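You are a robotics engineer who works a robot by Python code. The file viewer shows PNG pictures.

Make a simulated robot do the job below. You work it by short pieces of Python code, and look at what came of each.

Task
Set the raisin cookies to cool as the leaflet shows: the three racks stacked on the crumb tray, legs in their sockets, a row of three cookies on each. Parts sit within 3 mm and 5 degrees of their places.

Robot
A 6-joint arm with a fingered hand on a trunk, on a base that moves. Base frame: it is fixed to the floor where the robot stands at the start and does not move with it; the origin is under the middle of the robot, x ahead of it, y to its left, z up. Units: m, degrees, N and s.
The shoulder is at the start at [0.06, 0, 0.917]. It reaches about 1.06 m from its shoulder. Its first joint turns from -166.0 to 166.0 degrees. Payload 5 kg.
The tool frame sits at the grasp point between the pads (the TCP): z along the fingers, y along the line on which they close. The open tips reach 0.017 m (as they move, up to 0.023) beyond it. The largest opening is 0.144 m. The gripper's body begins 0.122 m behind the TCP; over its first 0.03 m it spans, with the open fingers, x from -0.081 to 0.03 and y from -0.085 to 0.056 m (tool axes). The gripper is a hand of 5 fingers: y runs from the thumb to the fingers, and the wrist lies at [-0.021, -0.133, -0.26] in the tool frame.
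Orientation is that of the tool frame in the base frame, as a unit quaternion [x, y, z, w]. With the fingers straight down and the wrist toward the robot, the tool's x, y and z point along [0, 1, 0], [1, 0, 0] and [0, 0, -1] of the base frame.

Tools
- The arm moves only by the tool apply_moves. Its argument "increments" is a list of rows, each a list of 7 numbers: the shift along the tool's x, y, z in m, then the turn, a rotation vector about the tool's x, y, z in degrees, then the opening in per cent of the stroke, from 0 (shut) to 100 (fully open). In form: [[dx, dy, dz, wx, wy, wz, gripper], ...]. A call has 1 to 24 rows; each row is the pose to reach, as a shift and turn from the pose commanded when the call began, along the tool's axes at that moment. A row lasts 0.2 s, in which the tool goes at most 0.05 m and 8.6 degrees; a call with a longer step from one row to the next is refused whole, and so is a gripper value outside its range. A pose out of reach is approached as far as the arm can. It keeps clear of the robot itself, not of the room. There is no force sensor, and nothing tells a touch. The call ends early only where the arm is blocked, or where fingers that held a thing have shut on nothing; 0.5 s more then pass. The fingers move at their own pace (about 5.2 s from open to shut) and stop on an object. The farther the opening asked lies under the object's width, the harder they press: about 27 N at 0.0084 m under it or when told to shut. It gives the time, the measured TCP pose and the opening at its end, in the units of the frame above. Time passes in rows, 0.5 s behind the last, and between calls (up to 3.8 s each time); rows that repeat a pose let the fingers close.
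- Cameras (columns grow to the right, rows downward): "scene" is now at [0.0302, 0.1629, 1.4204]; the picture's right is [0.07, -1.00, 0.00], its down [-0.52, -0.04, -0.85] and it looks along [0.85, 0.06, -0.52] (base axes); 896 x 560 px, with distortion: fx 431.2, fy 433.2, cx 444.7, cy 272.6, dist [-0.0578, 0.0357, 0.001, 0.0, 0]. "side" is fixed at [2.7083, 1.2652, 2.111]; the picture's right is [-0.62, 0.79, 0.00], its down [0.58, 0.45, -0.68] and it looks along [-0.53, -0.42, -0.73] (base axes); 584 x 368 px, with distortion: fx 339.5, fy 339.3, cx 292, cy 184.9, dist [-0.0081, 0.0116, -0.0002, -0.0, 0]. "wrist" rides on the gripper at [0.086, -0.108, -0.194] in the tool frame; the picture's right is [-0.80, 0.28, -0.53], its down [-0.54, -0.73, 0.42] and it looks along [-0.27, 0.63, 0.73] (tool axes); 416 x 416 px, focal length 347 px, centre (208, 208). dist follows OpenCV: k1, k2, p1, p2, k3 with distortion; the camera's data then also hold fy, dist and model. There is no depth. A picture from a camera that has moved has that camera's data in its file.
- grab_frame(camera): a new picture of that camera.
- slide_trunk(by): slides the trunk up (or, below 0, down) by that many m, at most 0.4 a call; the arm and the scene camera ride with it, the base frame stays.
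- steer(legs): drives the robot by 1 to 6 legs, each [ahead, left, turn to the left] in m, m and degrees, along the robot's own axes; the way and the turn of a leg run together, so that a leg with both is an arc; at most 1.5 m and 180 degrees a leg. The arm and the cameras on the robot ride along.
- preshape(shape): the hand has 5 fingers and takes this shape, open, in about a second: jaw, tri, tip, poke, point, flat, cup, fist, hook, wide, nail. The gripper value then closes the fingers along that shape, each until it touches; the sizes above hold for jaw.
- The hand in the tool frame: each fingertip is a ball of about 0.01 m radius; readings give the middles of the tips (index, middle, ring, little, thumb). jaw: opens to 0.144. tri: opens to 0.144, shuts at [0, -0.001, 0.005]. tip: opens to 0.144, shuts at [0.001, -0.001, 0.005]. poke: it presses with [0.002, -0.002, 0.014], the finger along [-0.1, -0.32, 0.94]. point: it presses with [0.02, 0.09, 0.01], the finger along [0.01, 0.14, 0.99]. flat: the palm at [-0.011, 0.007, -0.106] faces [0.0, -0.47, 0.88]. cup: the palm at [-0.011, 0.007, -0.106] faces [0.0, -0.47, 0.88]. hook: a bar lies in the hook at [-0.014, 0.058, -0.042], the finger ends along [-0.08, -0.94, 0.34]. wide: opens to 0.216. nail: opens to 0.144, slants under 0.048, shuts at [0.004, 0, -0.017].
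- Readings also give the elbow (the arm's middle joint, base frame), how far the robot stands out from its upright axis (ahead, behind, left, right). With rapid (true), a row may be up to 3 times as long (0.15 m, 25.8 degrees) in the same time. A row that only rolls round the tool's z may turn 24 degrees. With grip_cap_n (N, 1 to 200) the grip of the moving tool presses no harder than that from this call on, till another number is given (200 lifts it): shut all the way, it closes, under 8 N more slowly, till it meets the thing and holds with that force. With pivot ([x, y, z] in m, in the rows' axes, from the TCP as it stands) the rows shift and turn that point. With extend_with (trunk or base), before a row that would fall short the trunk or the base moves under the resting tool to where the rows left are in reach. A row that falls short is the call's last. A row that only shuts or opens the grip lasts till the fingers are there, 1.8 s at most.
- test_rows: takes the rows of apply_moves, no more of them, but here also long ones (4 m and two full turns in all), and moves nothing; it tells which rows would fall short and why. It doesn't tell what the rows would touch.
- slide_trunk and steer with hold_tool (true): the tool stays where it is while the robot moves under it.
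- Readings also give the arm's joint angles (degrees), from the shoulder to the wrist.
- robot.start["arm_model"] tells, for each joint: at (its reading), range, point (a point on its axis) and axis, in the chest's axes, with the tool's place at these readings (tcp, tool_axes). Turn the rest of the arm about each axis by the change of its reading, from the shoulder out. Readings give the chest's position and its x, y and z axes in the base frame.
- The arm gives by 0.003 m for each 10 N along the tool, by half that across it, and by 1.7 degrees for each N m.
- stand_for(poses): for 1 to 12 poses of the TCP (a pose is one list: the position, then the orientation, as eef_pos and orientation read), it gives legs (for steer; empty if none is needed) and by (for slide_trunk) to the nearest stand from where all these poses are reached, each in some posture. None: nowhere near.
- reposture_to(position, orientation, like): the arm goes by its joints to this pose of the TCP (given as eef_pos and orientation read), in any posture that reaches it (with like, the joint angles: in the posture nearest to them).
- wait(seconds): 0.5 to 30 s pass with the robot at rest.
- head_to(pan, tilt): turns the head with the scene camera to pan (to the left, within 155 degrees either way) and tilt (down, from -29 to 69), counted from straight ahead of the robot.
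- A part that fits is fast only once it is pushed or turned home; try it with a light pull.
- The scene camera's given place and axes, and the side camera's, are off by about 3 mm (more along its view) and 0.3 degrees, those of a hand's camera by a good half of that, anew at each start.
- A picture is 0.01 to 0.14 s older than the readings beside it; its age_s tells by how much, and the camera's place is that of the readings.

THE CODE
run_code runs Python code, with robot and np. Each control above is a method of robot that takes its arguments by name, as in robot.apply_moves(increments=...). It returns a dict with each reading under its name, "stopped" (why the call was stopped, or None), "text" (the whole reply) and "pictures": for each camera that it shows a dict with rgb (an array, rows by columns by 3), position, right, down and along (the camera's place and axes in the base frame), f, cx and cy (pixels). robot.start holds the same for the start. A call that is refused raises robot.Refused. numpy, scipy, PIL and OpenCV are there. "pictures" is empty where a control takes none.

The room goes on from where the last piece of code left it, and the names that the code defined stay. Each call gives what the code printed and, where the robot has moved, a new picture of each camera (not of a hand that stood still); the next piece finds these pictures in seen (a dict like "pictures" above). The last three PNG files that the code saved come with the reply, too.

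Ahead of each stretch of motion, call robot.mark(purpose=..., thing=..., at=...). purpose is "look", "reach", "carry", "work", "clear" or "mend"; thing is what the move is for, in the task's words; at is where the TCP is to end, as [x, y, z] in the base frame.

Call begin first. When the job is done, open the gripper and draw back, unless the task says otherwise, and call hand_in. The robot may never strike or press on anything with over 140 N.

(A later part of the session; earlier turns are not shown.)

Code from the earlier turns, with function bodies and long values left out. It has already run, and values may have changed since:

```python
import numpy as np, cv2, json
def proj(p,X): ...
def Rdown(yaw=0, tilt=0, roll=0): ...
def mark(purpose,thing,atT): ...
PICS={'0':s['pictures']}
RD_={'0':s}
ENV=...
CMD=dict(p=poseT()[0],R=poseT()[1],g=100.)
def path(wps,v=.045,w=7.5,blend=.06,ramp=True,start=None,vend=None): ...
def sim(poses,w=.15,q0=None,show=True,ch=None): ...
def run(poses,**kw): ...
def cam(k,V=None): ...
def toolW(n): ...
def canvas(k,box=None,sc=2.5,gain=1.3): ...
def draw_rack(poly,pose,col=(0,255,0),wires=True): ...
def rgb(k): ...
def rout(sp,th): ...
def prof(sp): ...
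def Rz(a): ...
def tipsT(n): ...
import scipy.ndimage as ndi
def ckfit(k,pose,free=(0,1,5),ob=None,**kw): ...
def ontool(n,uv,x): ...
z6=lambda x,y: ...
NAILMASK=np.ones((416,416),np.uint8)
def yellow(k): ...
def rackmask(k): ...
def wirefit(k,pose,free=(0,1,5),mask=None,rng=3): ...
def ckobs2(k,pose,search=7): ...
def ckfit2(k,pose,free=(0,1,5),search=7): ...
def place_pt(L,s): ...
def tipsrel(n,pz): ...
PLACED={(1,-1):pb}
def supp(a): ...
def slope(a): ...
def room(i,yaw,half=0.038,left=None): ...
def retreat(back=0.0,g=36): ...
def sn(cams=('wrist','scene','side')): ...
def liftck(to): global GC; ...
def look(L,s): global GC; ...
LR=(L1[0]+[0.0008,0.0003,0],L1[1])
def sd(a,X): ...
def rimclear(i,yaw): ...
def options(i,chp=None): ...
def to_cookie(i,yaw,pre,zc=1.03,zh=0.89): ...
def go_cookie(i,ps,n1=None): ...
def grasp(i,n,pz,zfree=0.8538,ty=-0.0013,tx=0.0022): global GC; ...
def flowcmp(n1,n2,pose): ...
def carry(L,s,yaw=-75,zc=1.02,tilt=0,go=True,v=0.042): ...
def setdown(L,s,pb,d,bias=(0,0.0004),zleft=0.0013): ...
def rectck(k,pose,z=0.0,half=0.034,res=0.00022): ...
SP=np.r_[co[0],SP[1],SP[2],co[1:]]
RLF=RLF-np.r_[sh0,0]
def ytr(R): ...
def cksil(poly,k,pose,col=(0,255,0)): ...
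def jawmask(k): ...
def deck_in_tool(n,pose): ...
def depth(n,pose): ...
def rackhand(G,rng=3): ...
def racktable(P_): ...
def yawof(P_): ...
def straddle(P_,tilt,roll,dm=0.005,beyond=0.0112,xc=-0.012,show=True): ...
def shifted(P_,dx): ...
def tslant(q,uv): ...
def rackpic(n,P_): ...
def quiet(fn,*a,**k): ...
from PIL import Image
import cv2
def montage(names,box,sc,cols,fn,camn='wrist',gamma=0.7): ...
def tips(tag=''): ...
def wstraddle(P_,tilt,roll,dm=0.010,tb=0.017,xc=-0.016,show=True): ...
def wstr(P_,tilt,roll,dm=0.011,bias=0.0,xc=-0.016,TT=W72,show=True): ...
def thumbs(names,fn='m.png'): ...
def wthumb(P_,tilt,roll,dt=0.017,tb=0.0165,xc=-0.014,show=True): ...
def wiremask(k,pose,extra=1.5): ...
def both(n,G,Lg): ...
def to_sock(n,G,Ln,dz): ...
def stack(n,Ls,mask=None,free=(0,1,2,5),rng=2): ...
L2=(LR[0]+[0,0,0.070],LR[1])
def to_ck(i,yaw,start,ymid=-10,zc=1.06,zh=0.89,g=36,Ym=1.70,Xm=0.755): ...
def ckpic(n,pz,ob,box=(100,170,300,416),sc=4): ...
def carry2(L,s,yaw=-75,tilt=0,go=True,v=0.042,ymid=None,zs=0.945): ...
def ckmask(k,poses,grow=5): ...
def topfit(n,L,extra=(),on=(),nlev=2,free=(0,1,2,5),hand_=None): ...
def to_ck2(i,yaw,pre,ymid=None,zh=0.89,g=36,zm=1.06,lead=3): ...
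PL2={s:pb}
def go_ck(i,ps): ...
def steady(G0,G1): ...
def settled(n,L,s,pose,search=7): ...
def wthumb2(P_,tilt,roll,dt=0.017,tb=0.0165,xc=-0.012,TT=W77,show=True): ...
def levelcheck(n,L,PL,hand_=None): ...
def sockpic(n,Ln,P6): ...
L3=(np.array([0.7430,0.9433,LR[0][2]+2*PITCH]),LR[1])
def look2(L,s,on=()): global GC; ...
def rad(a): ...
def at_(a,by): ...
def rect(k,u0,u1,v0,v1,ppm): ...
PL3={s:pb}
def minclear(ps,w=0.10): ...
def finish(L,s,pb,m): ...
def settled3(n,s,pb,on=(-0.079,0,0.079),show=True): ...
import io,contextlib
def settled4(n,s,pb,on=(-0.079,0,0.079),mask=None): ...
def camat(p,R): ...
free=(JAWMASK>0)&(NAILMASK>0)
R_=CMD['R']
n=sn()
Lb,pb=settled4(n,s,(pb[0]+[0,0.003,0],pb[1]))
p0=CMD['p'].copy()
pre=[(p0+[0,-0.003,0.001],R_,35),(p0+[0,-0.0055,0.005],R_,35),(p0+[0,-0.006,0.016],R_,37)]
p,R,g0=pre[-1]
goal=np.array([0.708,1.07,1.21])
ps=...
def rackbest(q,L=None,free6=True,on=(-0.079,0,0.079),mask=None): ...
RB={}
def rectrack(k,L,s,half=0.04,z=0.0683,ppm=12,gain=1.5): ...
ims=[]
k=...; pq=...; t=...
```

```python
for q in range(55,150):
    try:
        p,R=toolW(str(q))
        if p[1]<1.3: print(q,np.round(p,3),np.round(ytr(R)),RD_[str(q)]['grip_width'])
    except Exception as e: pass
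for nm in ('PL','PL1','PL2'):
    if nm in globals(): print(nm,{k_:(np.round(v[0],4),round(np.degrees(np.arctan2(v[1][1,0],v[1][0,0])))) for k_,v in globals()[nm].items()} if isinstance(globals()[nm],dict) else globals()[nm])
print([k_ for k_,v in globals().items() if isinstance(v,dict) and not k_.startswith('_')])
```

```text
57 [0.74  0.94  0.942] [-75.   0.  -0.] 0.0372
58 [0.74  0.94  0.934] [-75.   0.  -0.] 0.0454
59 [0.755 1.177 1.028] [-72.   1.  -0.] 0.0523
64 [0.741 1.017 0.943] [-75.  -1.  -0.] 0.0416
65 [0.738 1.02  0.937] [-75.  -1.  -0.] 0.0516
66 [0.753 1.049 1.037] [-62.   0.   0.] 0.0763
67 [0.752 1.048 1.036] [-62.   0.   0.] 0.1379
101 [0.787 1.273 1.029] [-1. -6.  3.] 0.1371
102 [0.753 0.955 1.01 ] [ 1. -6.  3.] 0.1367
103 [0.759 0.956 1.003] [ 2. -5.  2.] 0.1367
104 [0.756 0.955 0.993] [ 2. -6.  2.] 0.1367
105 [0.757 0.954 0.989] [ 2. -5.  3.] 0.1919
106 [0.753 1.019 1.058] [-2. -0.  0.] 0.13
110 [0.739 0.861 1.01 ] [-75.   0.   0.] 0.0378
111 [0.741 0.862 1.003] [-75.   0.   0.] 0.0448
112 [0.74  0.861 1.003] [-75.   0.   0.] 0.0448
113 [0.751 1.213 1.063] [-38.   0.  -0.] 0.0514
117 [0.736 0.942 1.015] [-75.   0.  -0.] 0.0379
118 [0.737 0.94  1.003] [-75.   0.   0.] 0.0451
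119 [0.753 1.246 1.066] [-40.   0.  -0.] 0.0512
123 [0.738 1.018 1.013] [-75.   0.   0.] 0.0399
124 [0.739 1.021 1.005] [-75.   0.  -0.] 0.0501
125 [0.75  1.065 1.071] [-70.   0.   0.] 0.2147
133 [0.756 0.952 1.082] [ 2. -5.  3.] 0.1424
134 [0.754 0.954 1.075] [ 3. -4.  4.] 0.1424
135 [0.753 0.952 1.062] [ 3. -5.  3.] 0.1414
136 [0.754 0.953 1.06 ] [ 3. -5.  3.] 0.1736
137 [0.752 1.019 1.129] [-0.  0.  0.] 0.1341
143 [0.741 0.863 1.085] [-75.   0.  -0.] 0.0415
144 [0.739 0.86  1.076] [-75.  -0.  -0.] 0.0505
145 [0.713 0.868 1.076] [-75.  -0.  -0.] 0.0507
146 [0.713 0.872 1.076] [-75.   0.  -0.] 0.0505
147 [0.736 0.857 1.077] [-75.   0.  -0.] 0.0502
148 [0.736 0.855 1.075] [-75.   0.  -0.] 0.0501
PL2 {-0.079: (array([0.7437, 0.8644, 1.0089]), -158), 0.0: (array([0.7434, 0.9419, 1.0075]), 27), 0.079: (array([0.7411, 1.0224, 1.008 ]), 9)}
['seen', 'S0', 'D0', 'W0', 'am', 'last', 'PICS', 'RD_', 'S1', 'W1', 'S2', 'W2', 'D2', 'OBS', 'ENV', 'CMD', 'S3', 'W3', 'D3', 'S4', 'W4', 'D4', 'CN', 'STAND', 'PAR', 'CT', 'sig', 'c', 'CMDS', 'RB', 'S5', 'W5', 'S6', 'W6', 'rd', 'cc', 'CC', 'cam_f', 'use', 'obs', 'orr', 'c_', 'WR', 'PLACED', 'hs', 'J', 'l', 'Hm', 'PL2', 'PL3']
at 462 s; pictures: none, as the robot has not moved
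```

```python
print({k_:(np.round(v[0],4),round(np.degrees(np.arctan2(v[1][1,0],v[1][0,0])))) for k_,v in PLACED.items()})
def meas(q,L,s,R0,Lfit=None,mask=None):
    k=(str(q),'wrist'); Lq=Lfit if Lfit is not None else rackbest(q,L,mask=mask); t=place_pt(Lq,s); o=np.array(cam(k)['position'])-t
    with contextlib.redirect_stdout(io.StringIO()):
        pq,ob=ckfit2(k,(t,R0),search=6)
        pr_,_,_=ckfit(k,pq,free=(0,1),ob=(ob[0],np.zeros((0,2)))) if len(ob[0]) else (pq,0,0)
        po,_,_=ckfit(k,pq,free=(0,1),ob=([],ob[1])) if len(ob[1])>8 else (pq,0,0)
    sl_=o[:2]/o[2]
    print(q,s,'rack',np.round((Lq[0]-L[0])*1e3,1),'slope',np.round(sl_,2),'all',np.round((pq[0]-t)[:2]*1e3,1),'raisins',len(ob[0]),np.round((pr_[0]-t)[:2]*1e3,1),'corr',np.round((pr_[0]-t)[:2]*1e3-1.3*sl_,1),'outline',len(ob[1]),np.round((po[0]-t)[:2]*1e3,1))
    return Lq,pq
yw=lambda pose:Rz(np.arctan2(pose[1][1,0],pose[1][0,0]))
M_={}
for q,s_ in (('112',-0.079),('125',-0.079),('118',0.0),('125',0.0),('124',0.079),('125',0.079)):
    try: M_[q,s_]=meas(q,L2,s_,yw(PL2[s_]))
    except Exception as e: print(q,s_,'fail',e)
for q,s_ in (('171',-0.079),('173',-0.079),('174',-0.079),('175',-0.079),('159',0.0),('171',0.0),('173',0.0),('175',0.0),('170',0.079),('171',0.079)):
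    try: M_[q,s_]=meas(q,L3,s_,yw(PL3[s_]))
    except Exception as e: print(q,s_,'fail',e)
```

```text
{(1, -1): (array([0.7433, 0.8632, 0.9369]), 30), (1, 0): (array([0.7424, 0.9419, 0.9373]), 36), (1, 1): (array([0.7409, 1.0219, 0.9402]), -13)}
112 -0.079 rack [ 0.5 -0.1 -0.2] slope [0.28 0.65] all [-0.3 -0.1] raisins 2 [-0.1 -0.1] corr [-0.5 -0.9] outline 29 [-0.5 -0.2]
125 -0.079 rack [1.  1.1 0.2] slope [0.2  1.29] all [ 0.1 -1.8] raisins 0 [ 0.1 -1.8] corr [-0.1 -3.5] outline 32 [ 0.1 -1.8]
118 0.0 rack [0.6 0.6 0.9] slope [0.27 0.66] all [ 0.7 -0.2] raisins 3 [ 0.7 -0.2] corr [ 0.4 -1.1] outline 27 [ 0.6 -0. ]
125 0.0 rack [1.  1.1 0.2] slope [0.2  0.99] all [ 1.1 -1. ] raisins 3 [1.3 0.1] corr [ 1.  -1.2] outline 43 [ 1.1 -1.6]
124 0.079 rack [1.2 2.  2. ] slope [0.28 0.66] all [-1.3  0.7] raisins 3 [-1.2  0.7] corr [-1.6 -0.2] outline 19 [-1.4  0.9]
125 0.079 rack [1.  1.1 0.2] slope [0.2  0.68] all [-0.7  1.3] raisins 3 [-0.6  1.2] corr [-0.9  0.3] outline 29 [-1.  2.]
171 -0.079 rack [ 0.7 -0.7 -0.3] slope [0.2  1.05] all [ 0.1 -5.4] raisins 2 [ 0.8 -4.6] corr [ 0.5 -5.9] outline 39 [-0.6 -5.8]
173 -0.079 rack [0.6 0.5 0.8] slope [0.07 0.53] all [-0.9 -4.9] raisins 2 [-0.6 -4.9] corr [-0.7 -5.6] outline 31 [-1.3 -5.2]
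174 -0.079 rack [ 0.7 -0.3  0.8] slope [0.07 0.61] all [-1.  -5.2] raisins 2 [-0.7 -5.1] corr [-0.8 -5.8] outline 33 [-1.3 -5.7]
175 -0.079 rack [ 1.7 -0.1  0.3] slope [0.08 0.64] all [-0.6  0.5] raisins 2 [-0.5  0.5] corr [-0.6 -0.3] outline 33 [-0.8  0.2]
159 0.0 rack [1.5 1.2 1.8] slope [0.29 0.69] all [0.8 0.4] raisins 3 [0.8 0.4] corr [ 0.4 -0.5] outline 20 [0.8 0.4]
171 0.0 rack [ 0.7 -0.7 -0.3] slope [0.2  0.77] all [ 0.3 -0.4] raisins 3 [ 0.2 -0.2] corr [-0.1 -1.2] outline 25 [ 0.7 -0.9]
173 0.0 rack [0.6 0.5 0.8] slope [0.07 0.16] all [-0.4 -1.5] raisins 3 [-0.3 -1.6] corr [-0.4 -1.8] outline 34 [-0.5 -1.3]
175 0.0 rack [ 1.7 -0.1  0.3] slope [0.08 0.24] all [-0.5 -1.5] raisins 3 [-0.5 -1.7] corr [-0.6 -2. ] outline 30 [-0.7 -1.1]
170 0.079 rack [1.5 2.  3.8] slope [0.27 0.62] all [ 0.6 -0. ] raisins 2 [ 0.5 -0.1] corr [ 0.2 -0.9] outline 17 [0.7 0.1]
171 0.079 rack [ 0.7 -0.7 -0.3] slope [0.2  0.49] all [0.7 0.9] raisins 3 [0.6 0.9] corr [0.4 0.2] outline 31 [0.8 1. ]
at 462 s; pictures: none, as the robot has not moved
```

```python
for q in range(44,58):
    try:
        p,R=toolW(str(q))
        if p[1]<1.3: print(q,np.round(p,3),np.round(ytr(R)),RD_[str(q)]['grip_width'])
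    except Exception as e: pass
for q,j in (('67',-1),('66',-1),('59',-1),('58',0),('59',0),('67',0),('65',1),('67',1)):
    try: M_[q,j]=meas(q,LR,0.079*j,yw(PLACED[1,j]))
    except Exception as e: print(q,j,'fail',e)
```

```text
49 [0.744 0.86  0.939] [-75.   1.  -0.] 0.037
50 [0.742 0.858 0.933] [-75.   1.  -0.] 0.0374
51 [0.743 0.858 0.933] [-75.   1.  -0.] 0.0482
52 [0.741 0.866 0.934] [-75.   1.  -0.] 0.0469
53 [0.752 1.141 1.029] [-61.   1.   0.] 0.0515
57 [0.74  0.94  0.942] [-75.   0.  -0.] 0.0372
67 -0.079 rack [-0.6 -1.6  0.2] slope [0.12 1.1 ] all [-2.6 -1.3] raisins 0 [-2.6 -1.3] corr [-2.8 -2.7] outline 18 [-2.6 -1.3]
66 -0.079 rack [ 1.4 -1.5  0.5] slope [0.12 1.1 ] all [-2.9 -0.1] raisins 0 [-2.9 -0.1] corr [-3.  -1.5] outline 12 [-2.9 -0.1]
59 -0.079 rack [-0.6  4.2  4.1] slope [0.23 1.56] all [0. 0.] raisins 0 [0. 0.] corr [-0.3 -2. ] outline 0 [0. 0.]
58 0.0 rack [-0.3  0.1 -0.1] slope [0.29 0.66] all [ 0.5 -0.3] raisins 3 [ 0.5 -0.4] corr [ 0.1 -1.3] outline 33 [ 0.4 -0.1]
59 0.0 rack [-0.6  4.2  4.1] slope [0.23 1.28] all [0. 0.] raisins 0 [0. 0.] corr [-0.3 -1.7] outline 0 [0. 0.]
67 0.0 rack [-0.6 -1.6  0.2] slope [0.13 0.83] all [ 0.8 -0.5] raisins 3 [ 0.8 -0.3] corr [ 0.7 -1.4] outline 47 [ 0.7 -0.8]
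65 0.079 rack [0.2 0.9 2.1] slope [0.27 0.69] all [-1.2 -0.6] raisins 3 [-1.2 -0.8] corr [-1.5 -1.7] outline 25 [-1.2 -0.3]
67 0.079 rack [-0.6 -1.6  0.2] slope [0.13 0.56] all [-1.  -0.1] raisins 3 [-1.1 -0.1] corr [-1.3 -0.9] outline 42 [-0.8 -0.1]
at 462 s; pictures: none, as the robot has not moved
```

```python
def showck(q,Lq,s,R0,ppm=8,gain=1.5,fit=True):
    k=(str(q),'wrist'); im,px=rectrack(k,Lq,s,ppm=ppm,gain=gain); t=place_pt(Lq,s)
    cv2.circle(im,px(0,s),int(1*ppm*16),(0,255,0),1,cv2.LINE_AA,4)
    th_=np.linspace(0,2*np.pi,91); rr=rout(SP,th_); o=np.array(cam(k)['position'])
    X=(t+np.c_[rr*np.cos(th_),rr*np.sin(th_),0*th_]@R0.T-Lq[0])@Lq[1]
    cv2.polylines(im,[np.array([px(x,y) for x,y,_ in X],np.int32)],False,(0,255,0),1,cv2.LINE_AA,4)
    for r in RLF:
        w=t+R0@(r-[0,0,0.0013]); w=o+(w-o)*(t[2]-o[2])/(w[2]-o[2]); x=(w-Lq[0])@Lq[1]; cv2.circle(im,px(x[0],x[1]),int(1*ppm*16),(0,255,255),1,cv2.LINE_AA,4)
    cv2.putText(im,'%s s=%.3f'%(q,s),(5,20),0,0.7,(255,255,0),2)
    return im
ims=[]
for q,j,top_ in (('52',-1,1),('53',-1,1),('67',-1,1),('106',-1,2),('110',0,2),('112',0,2),('117',1,2),('118',1,2),('106',1,2)):
    try:
        Lq=rackbest(q,LR if top_==1 else L2)
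        if top_==2: Lq=(Lq[0]-(L2[0]-LR[0]),Lq[1])
        _,pq=meas(q,LR,0.079*j,yw(PLACED[1,j]),Lfit=Lq)
        ims.append(showck(q,Lq,0.079*j,yw(PLACED[1,j])))
    except Exception as e: print(q,'fail',e); ims.append(np.zeros((640,640,3),np.uint8))
Image.fromarray(np.vstack([np.hstack(ims[i:i+3]) for i in (0,3,6)])).save('a.png')
```

```text
52 -0.079 rack [ 0.5 -0.   0. ] slope [0.29 0.66] all [0.1 0.2] raisins 3 [0.2 0.3] corr [-0.2 -0.6] outline 35 [-0.1  0. ]
53 -0.079 rack [1.6 1.2 1. ] slope [0.12 1.44] all [0. 0.] raisins 0 [0. 0.] corr [-0.2 -1.9] outline 0 [0. 0.]
67 -0.079 rack [-0.6 -1.6  0.2] slope [0.12 1.1 ] all [-2.6 -1.3] raisins 0 [-2.6 -1.3] corr [-2.8 -2.7] outline 18 [-2.6 -1.3]
106 -0.079 rack [ 0.7  0.6 -0.5] slope [-0.3   0.78] all [0. 0.] raisins 0 [0. 0.] corr [ 0.4 -1. ] outline 0 [0. 0.]
110 0.0 rack [0.5 0.4 0.9] slope [0.2  0.16] all [-0.4 -0.7] raisins 2 [-0.5 -0.9] corr [-0.8 -1.1] outline 26 [-0.2 -0.6]
112 0.0 rack [ 0.5 -0.1 -0.2] slope [0.21 0.17] all [-0.8 -0.8] raisins 2 [-0.8 -1.1] corr [-1.1 -1.3] outline 26 [-0.7 -0.7]
117 0.079 rack [0.2 0.8 0.1] slope [0.19 0.17] all [-0.8 -0.3] raisins 1 [-0.9 -0.4] corr [-1.1 -0.6] outline 19 [-0.8 -0.3]
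118 0.079 rack [0.6 0.6 0.9] slope [0.2  0.17] all [-0.9 -0.9] raisins 1 [-0.9 -1.1] corr [-1.1 -1.3] outline 19 [-0.9 -0.8]
106 0.079 rack [ 0.7  0.6 -0.5] slope [-0.3   0.28] all [-1.5 -0. ] raisins 2 [-1.8  0. ] corr [-1.4 -0.3] outline 24 [-1.2 -0.1]
at 462 s; pictures: a.png
```

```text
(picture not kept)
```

```python
print(ENV.keys()); Q4=np.array(ENV['towerleaf'][1] if isinstance(ENV['towerleaf'],tuple) else ENV['towerleaf']); print(Q4)
res=[]
for key in PICS:
    for cn in ('scene','wrist'):
        try:
            k=(key,cn) if not isinstance(key,tuple) else key
            c_k=cam(k); o=np.array(c_k['position']); 
            if (((Q4-o)@np.array(c_k['along']))<0.05).any() or o[0]>0.5: continue
            U=proj(c_k,Q4); H_,W_=rgb(k).shape[:2]; ins=((U[:,0]>0)&(U[:,0]<W_)&(U[:,1]>0)&(U[:,1]<H_)).sum()
            if ins>=2: res.append((cv2.contourArea(U.astype(np.float32)),k,ins))
        except Exception as e: pass
res=sorted(set(res),reverse=True); print(res[:25])
```

```text
dict_keys(['towerleaf', 'pressleaf', 'gus1', 'gus2', 'wall'])
<function <lambda> at 0x7f57fdc66020>
[]
at 462 s; pictures: none, as the robot has not moved
```

```python
o_=np.array([.438,.778,.862]); e1_=np.array([-.003,.424,0]); e2_=np.array([.150,0,.2618])
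Q4=np.array([o_+e1_+e2_,o_+e2_,o_,o_+e1_]); res=[]
for key in PICS:
    for cn in ('scene','wrist'):
        if cn not in PICS[key]: continue
        try:
            k=(key,cn); c_k=cam(k); o=np.array(c_k['position']); cen=o_+0.12*e1_+0.25*e2_
            if ((cen-o)@np.array(c_k['along']))<0.05 or o[0]>0.5: continue
            U=proj(c_k,cen+np.array([[0,0,0],[0,0.001,0],e2_/0.3017*0.001])); H_,W_=rgb(k).shape[:2]
            if 0<U[0,0]<W_ and 0<U[0,1]<H_: res.append((round(float(np.sqrt(abs(np.linalg.det(U[1:]-U[0])))),3),k))
        except Exception as e: pass
res=sorted(res,reverse=True); print(res[:40])
def rectleaf(k,ppm=2.2):
    a,b=np.meshgrid(np.linspace(1,0,int(424*ppm)),np.linspace(1,0,int(302*ppm)))
    X=o_+a[...,None]*e1_+b[...,None]*e2_; U=proj(cam(k),X.reshape(-1,3)).reshape(*a.shape,2).astype(np.float32)
    return cv2.remap(rgb(k),U[...,0],U[...,1],cv2.INTER_CUBIC)
ims=[rectleaf(k) for _,k in res[:6]]
Image.fromarray(np.vstack([np.hstack(ims[i:i+2]) for i in (0,2,4)])).save('a.png')
```

```text
[(0.84, ('1', 'wrist')), (0.633, ('3', 'scene')), (0.57, ('0', 'wrist')), (0.525, ('1', 'scene')), (0.487, ('2', 'scene')), (0.356, ('0', 'scene'))]
at 462 s; pictures: a.png
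```

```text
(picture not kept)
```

```python
outs=[]
for k in (('1','wrist'),('3','scene'),('2','scene'),('0','wrist')):
    im=rectleaf(k,ppm=8.8).astype(float); sub=im[470*4:645*4,540*4:830*4]
    gch=ndi.gaussian_filter(sub[...,1],1.5)
    def cen(x,y,r,thr,cap=None):
        x=(x-540)*4.; y=(y-470)*4.
        yy,xx=np.indices(gch.shape)
        for it in range(6):
            w=np.clip(gch-thr,0,cap)*((xx-x)**2+(yy-y)**2<(r*4)**2); x,y=(w*xx).sum()/w.sum(),(w*yy).sum()/w.sum()
        return x,y
    bg=np.median(gch[(515-470)*4:(530-470)*4,(600-540)*4:(770-540)*4])
    S_=np.array([cen(x,y,7,bg+15) for x,y in ((574,507),(797,507),(797,616),(574,616))],np.float32)
    Hh=cv2.getPerspectiveTransform(S_,np.array([[61,126],[61,-126],[-61,-126],[-61,126]],np.float32))
    C_=np.array([cen(x,562,30,bg+10,12) for x in (616,686,756)],np.float32)
    print(k,np.round(cv2.perspectiveTransform(C_[None],Hh)[0],1).tolist()); outs.append(np.clip(sub*1.6,0,255).astype(np.uint8))
Image.fromarray(np.vstack(outs[:2])).save('a.png')
```

```text
('1', 'wrist') [[-0.8999999761581421, 78.9000015258789], [-0.8999999761581421, -1.899999976158142], [1.399999976158142, -79.0]]
('3', 'scene') [[-1.399999976158142, 77.9000015258789], [-1.100000023841858, -1.899999976158142], [0.699999988079071, -78.80000305175781]]
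('2', 'scene') [[-0.699999988079071, 78.5], [0.10000000149011612, -2.5], [1.2000000476837158, -78.4000015258789]]
('0', 'wrist') [[-1.7000000476837158, 78.30000305175781], [-0.800000011920929, -2.200000047683716], [0.699999988079071, -78.69999694824219]]
at 462 s; pictures: a.png
```

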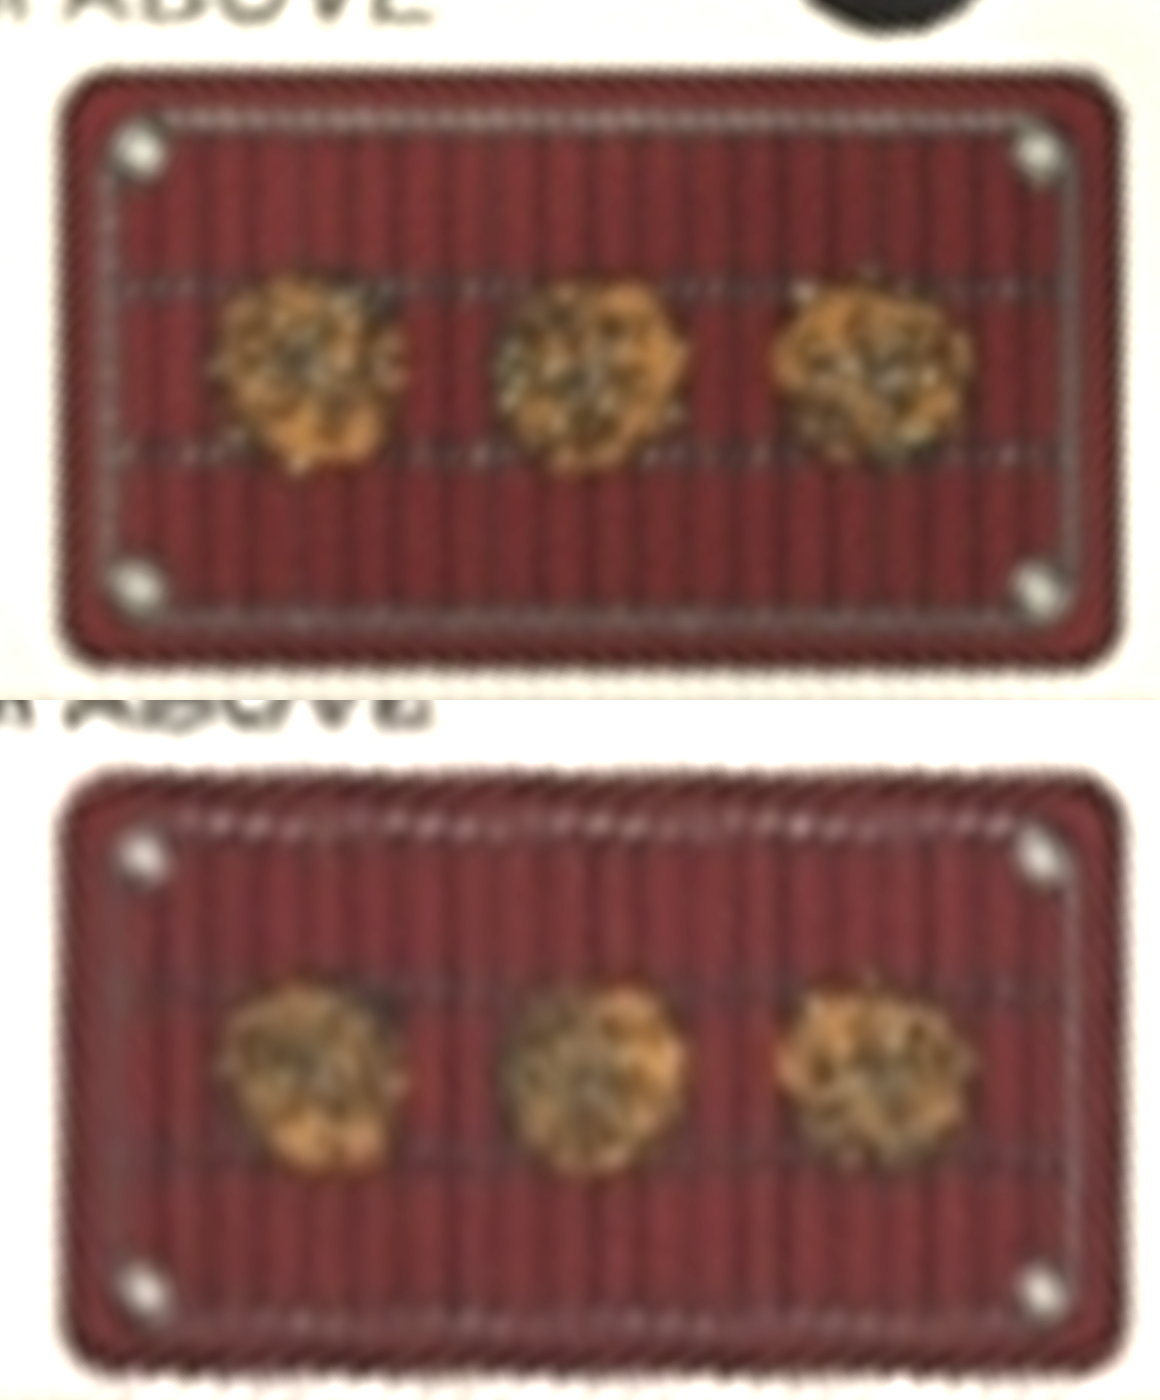

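```python
mark('clear','raisin cookie',goal)
run(ps)
n=sn(); Lq=levelcheck(n,L3,PL3,hand_=free)
for s_ in PL3: meas(n,L3,s_,yw(PL3[s_]),Lfit=Lq)
```

```text
t 466.6 at [0.7065 1.0693 1.2116] err mm [-1.5 -0.7  1.6] deg [-0.15  0.05 -0.25] w 0.1386 q [33.0, 17.0, 0.0, 82.8, -54.5, 72.4, 46.6] chest z 1.1766
176 tool [0.7072 1.0702 1.2113] off cmd mm [-0.8  0.2  1.3] deg [-0.25  0.19 -0.12]
('176', 'wrist') wirefit [ 0.04 -0.29  0.12] score 0.990 1071
('176', 'wrist') wirefit [0.2  0.59 0.9  0.  ] score 1.009 1062
[0.7432 0.9436 1.0101] 0.53
('176', 'wrist') cookie [0.744  0.8639 1.0778] up [0. 0. 1.] n 2 38 rms 1.10 in tool [ 30.5 206.8 134.2]
-0.079 cookie - place [ 0.  -0.2  0. ]
('176', 'wrist') cookie [0.7436 0.9422 1.0784] up [0. 0. 1.] n 3 28 rms 1.42 in tool [ 32.7 128.5 133.4]
0.0 cookie - place [ 0.3 -0.9  0. ]
('176', 'wrist') cookie [0.7433 1.023  1.0789] up [0. 0. 1.] n 3 31 rms 0.83 in tool [ 35.   47.8 132.5]
0.079 cookie - place [0.8 0.9 0. ]
176 -0.079 rack [0.2 0.3 0.9] slope [0.15 0.98] all [ 0.  -0.2] raisins 2 [0.7 1.2] corr [ 0.5 -0.1] outline 38 [-0.6 -0.7]
176 0.0 rack [0.2 0.3 0.9] slope [0.15 0.73] all [ 0.3 -0.9] raisins 3 [ 0.3 -0.3] corr [ 0.1 -1.3] outline 28 [ 0.5 -2.1]
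176 0.079 rack [0.2 0.3 0.9] slope [0.15 0.49] all [0.8 0.9] raisins 3 [0.7 0.9] corr [0.5 0.2] outline 31 [0.9 0.9]
at 467 s; pictures: scene, wrist, side, a.png
```

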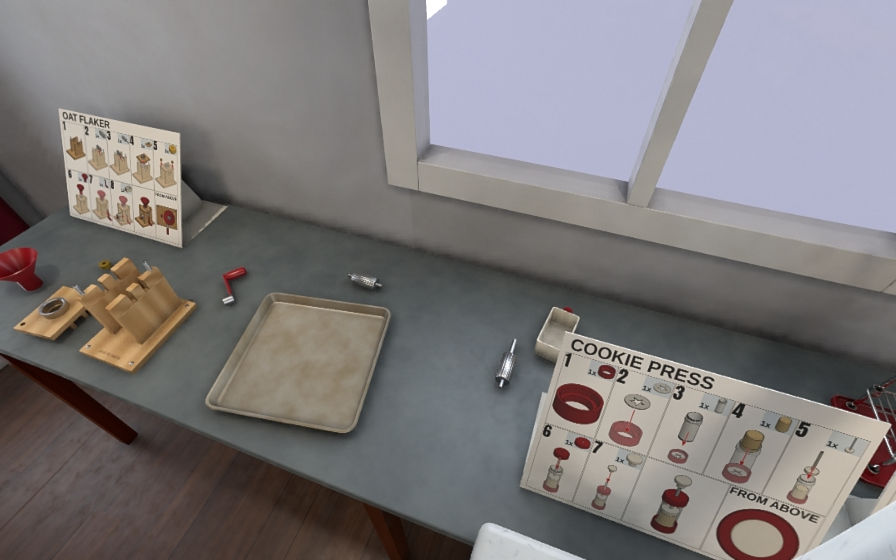

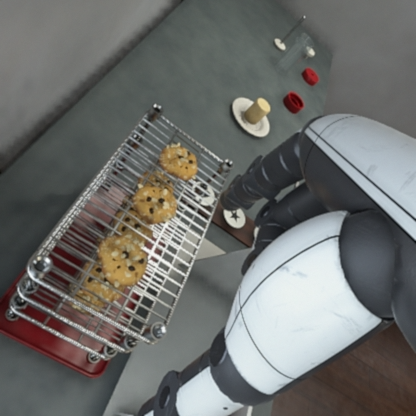

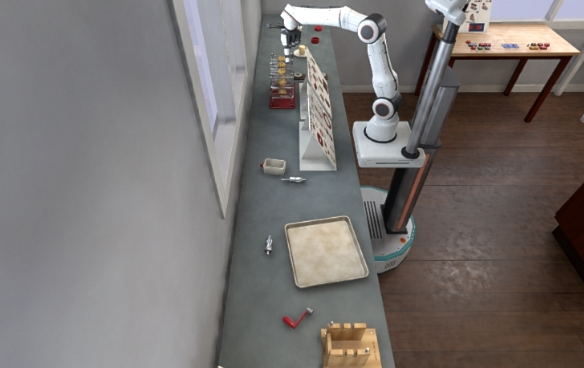

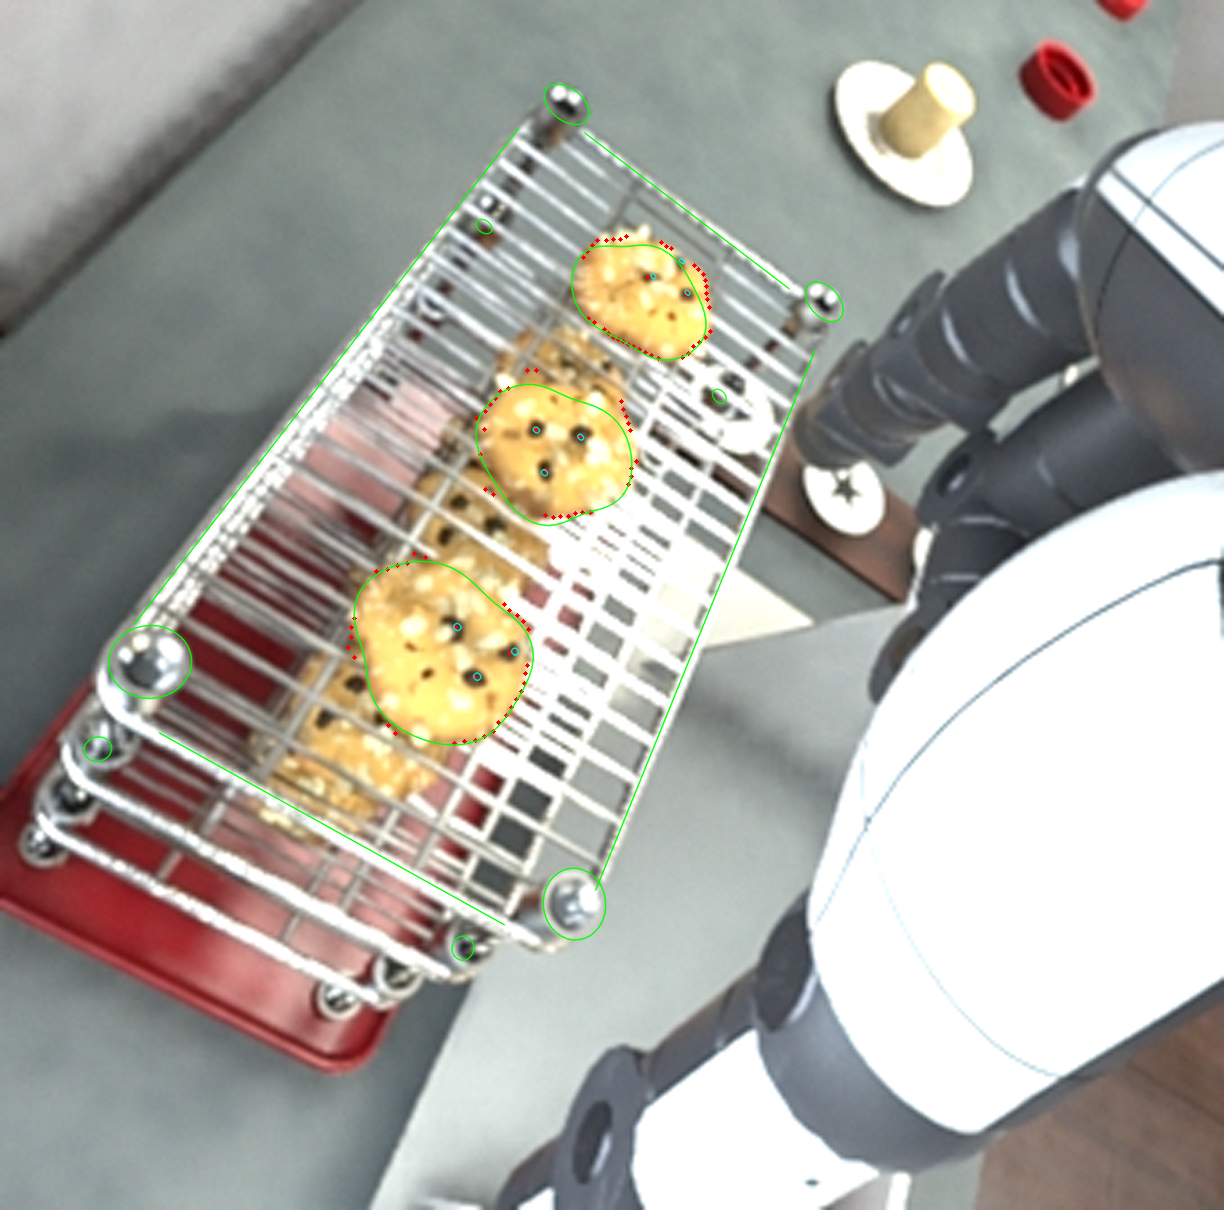

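```python
n=sn(); k=(n,'wrist')
allc=[place_pt(L,z) for L in (LR,L2,L3) for z in (-0.079,0,0.079)]
off=Lq[0]-L3[0]
Ls=stack(n,[(LR[0]+off,LR[1]),(L2[0]+off,L2[1]),Lq],mask=free&~ckmask(k,allc,2),rng=1)
for L in Ls: print(np.round(L[0],4),round(yawof(L),2))
im,poly=canvas(k,(0,90,260,390),4,1.3)
for L,col in zip(Ls,((255,255,0),(0,255,255),(0,255,0))): draw_rack(poly,L,col,wires=False)
im0,_=canvas(k,(0,90,260,390),4,1.3)
Image.fromarray(np.hstack([im0,im])).save('a.png')
a0=robot.start['pictures']['side']['rgb']; a1=robot.grab_frame(camera='side')['pictures']['side']['rgb']
Image.fromarray(cv2.resize(np.hstack([a0[:,220:420],a1[:,220:420]]),None,fx=4,fy=4,interpolation=cv2.INTER_CUBIC)).save('b.png')
print(RD_[n]['grip_width'], tipsT(n))
```

```text
177 tool [0.7072 1.0701 1.2113] off cmd mm [-0.8  0.1  1.3] deg [-0.25  0.19 -0.12]
('177', 'wrist') wirefit [ 0.12  0.08  0.14 -0.03] score 1.140 353
('177', 'wrist') wirefit [ 0.45 -0.03 -0.11 -0.01] score 0.876 179
('177', 'wrist') wirefit [0.01 0.   0.08 0.04] score 0.606 163
[0.7432 0.9429 0.9403] fl [  1.3   0.2 -10. ]  nl [  1.3   0.4 -10. ]  fr [  0.9   0.2 -10. ]  nr [  0.9   0.4 -10. ]  
[0.7434 0.9437 1.0102] fl [ 0.3  1.3 -9.1]  nl [ 0.3  1.4 -9.1]  fr [-0.   1.3 -9.1]  nr [-0.   1.4 -9.1]  
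[0.742  0.9431 0.8712] 0.67
[0.7432 0.9429 0.9403] 0.59
[0.7434 0.9437 1.0102] 0.52
0.1386 [[0.7104 0.9881 1.2079]
 [0.6944 1.0744 1.2779]
 [0.7033 1.1532 1.2077]]
at 467 s; pictures: b.png
```

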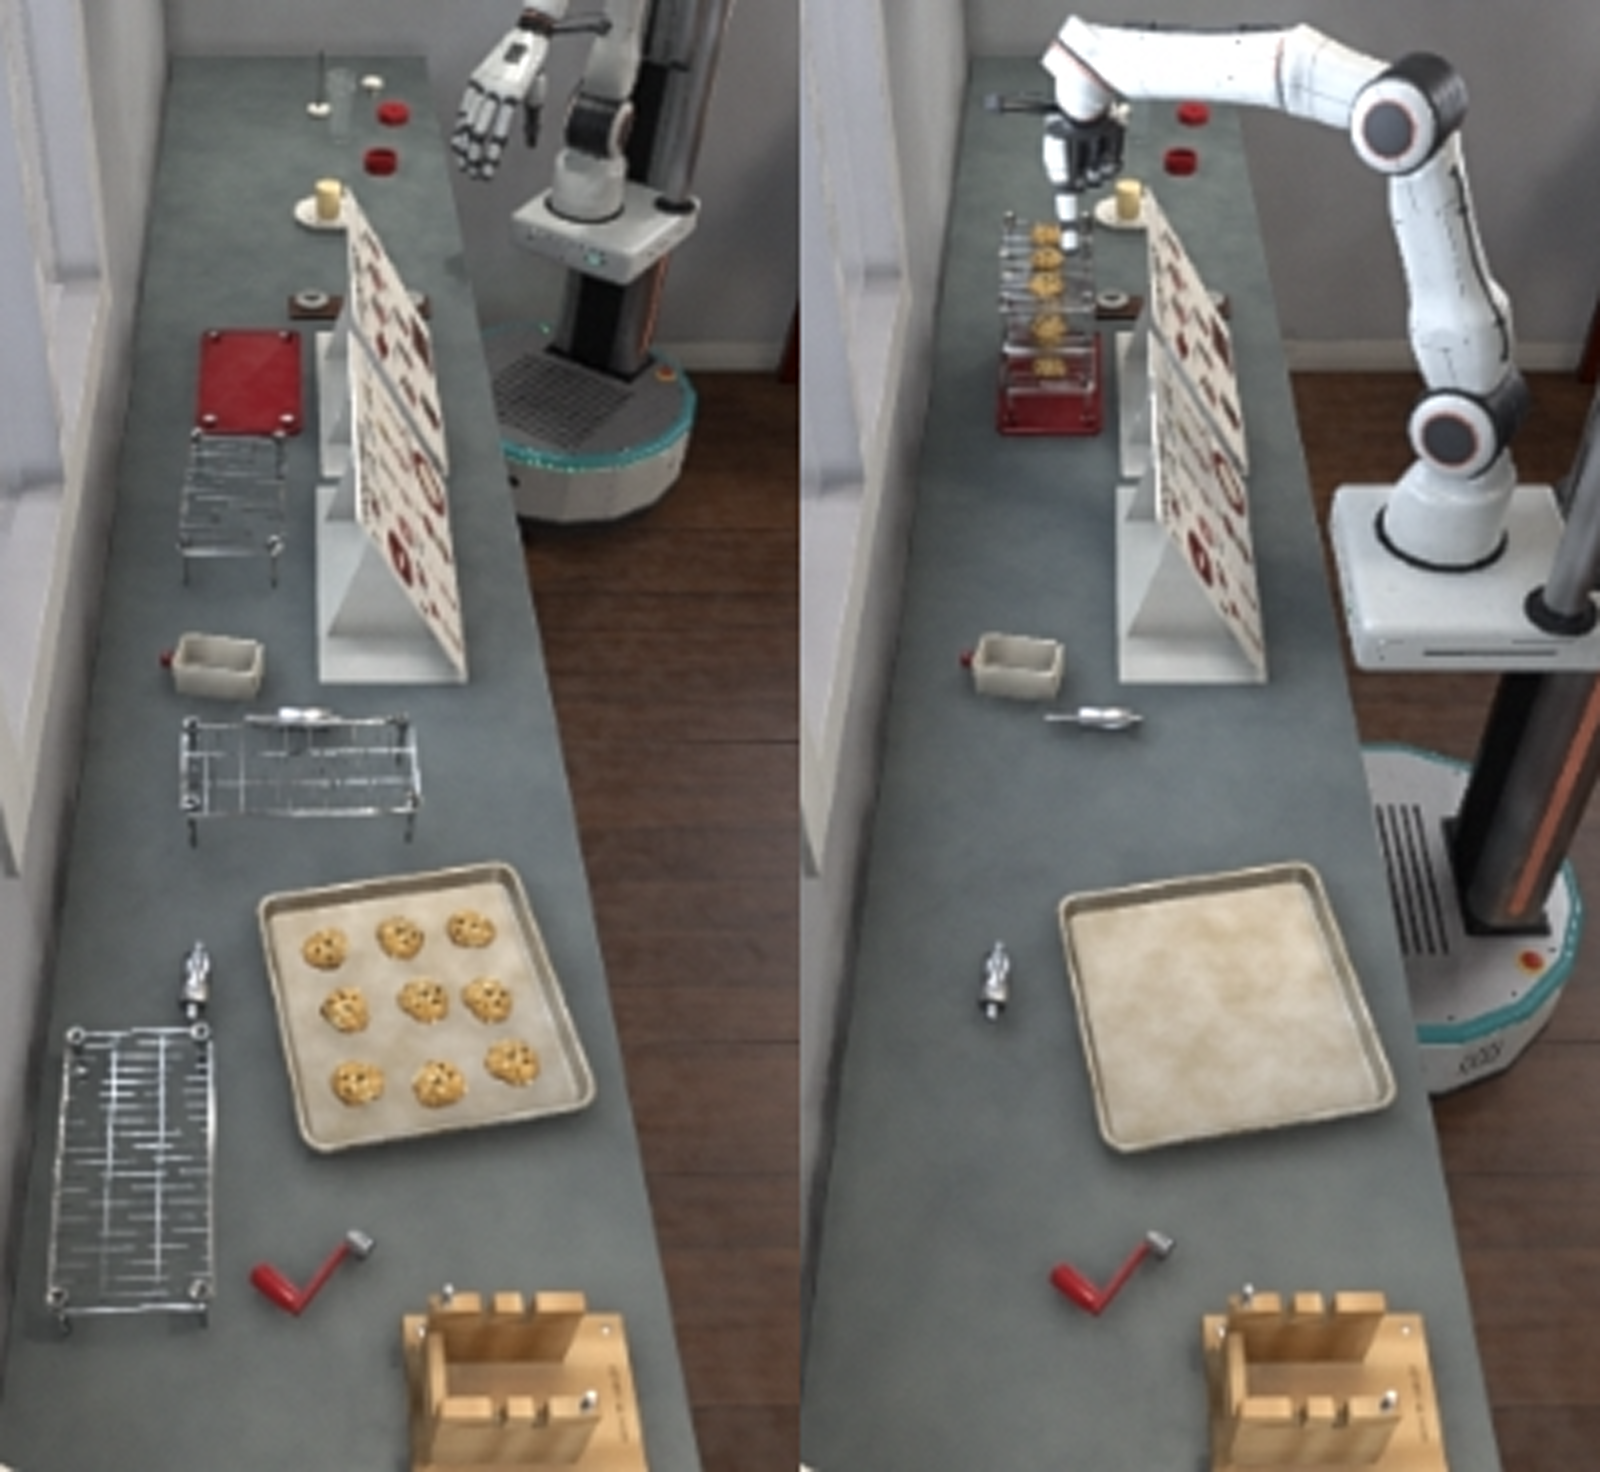

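Request:
hand_in()

```text
Handed in.
```

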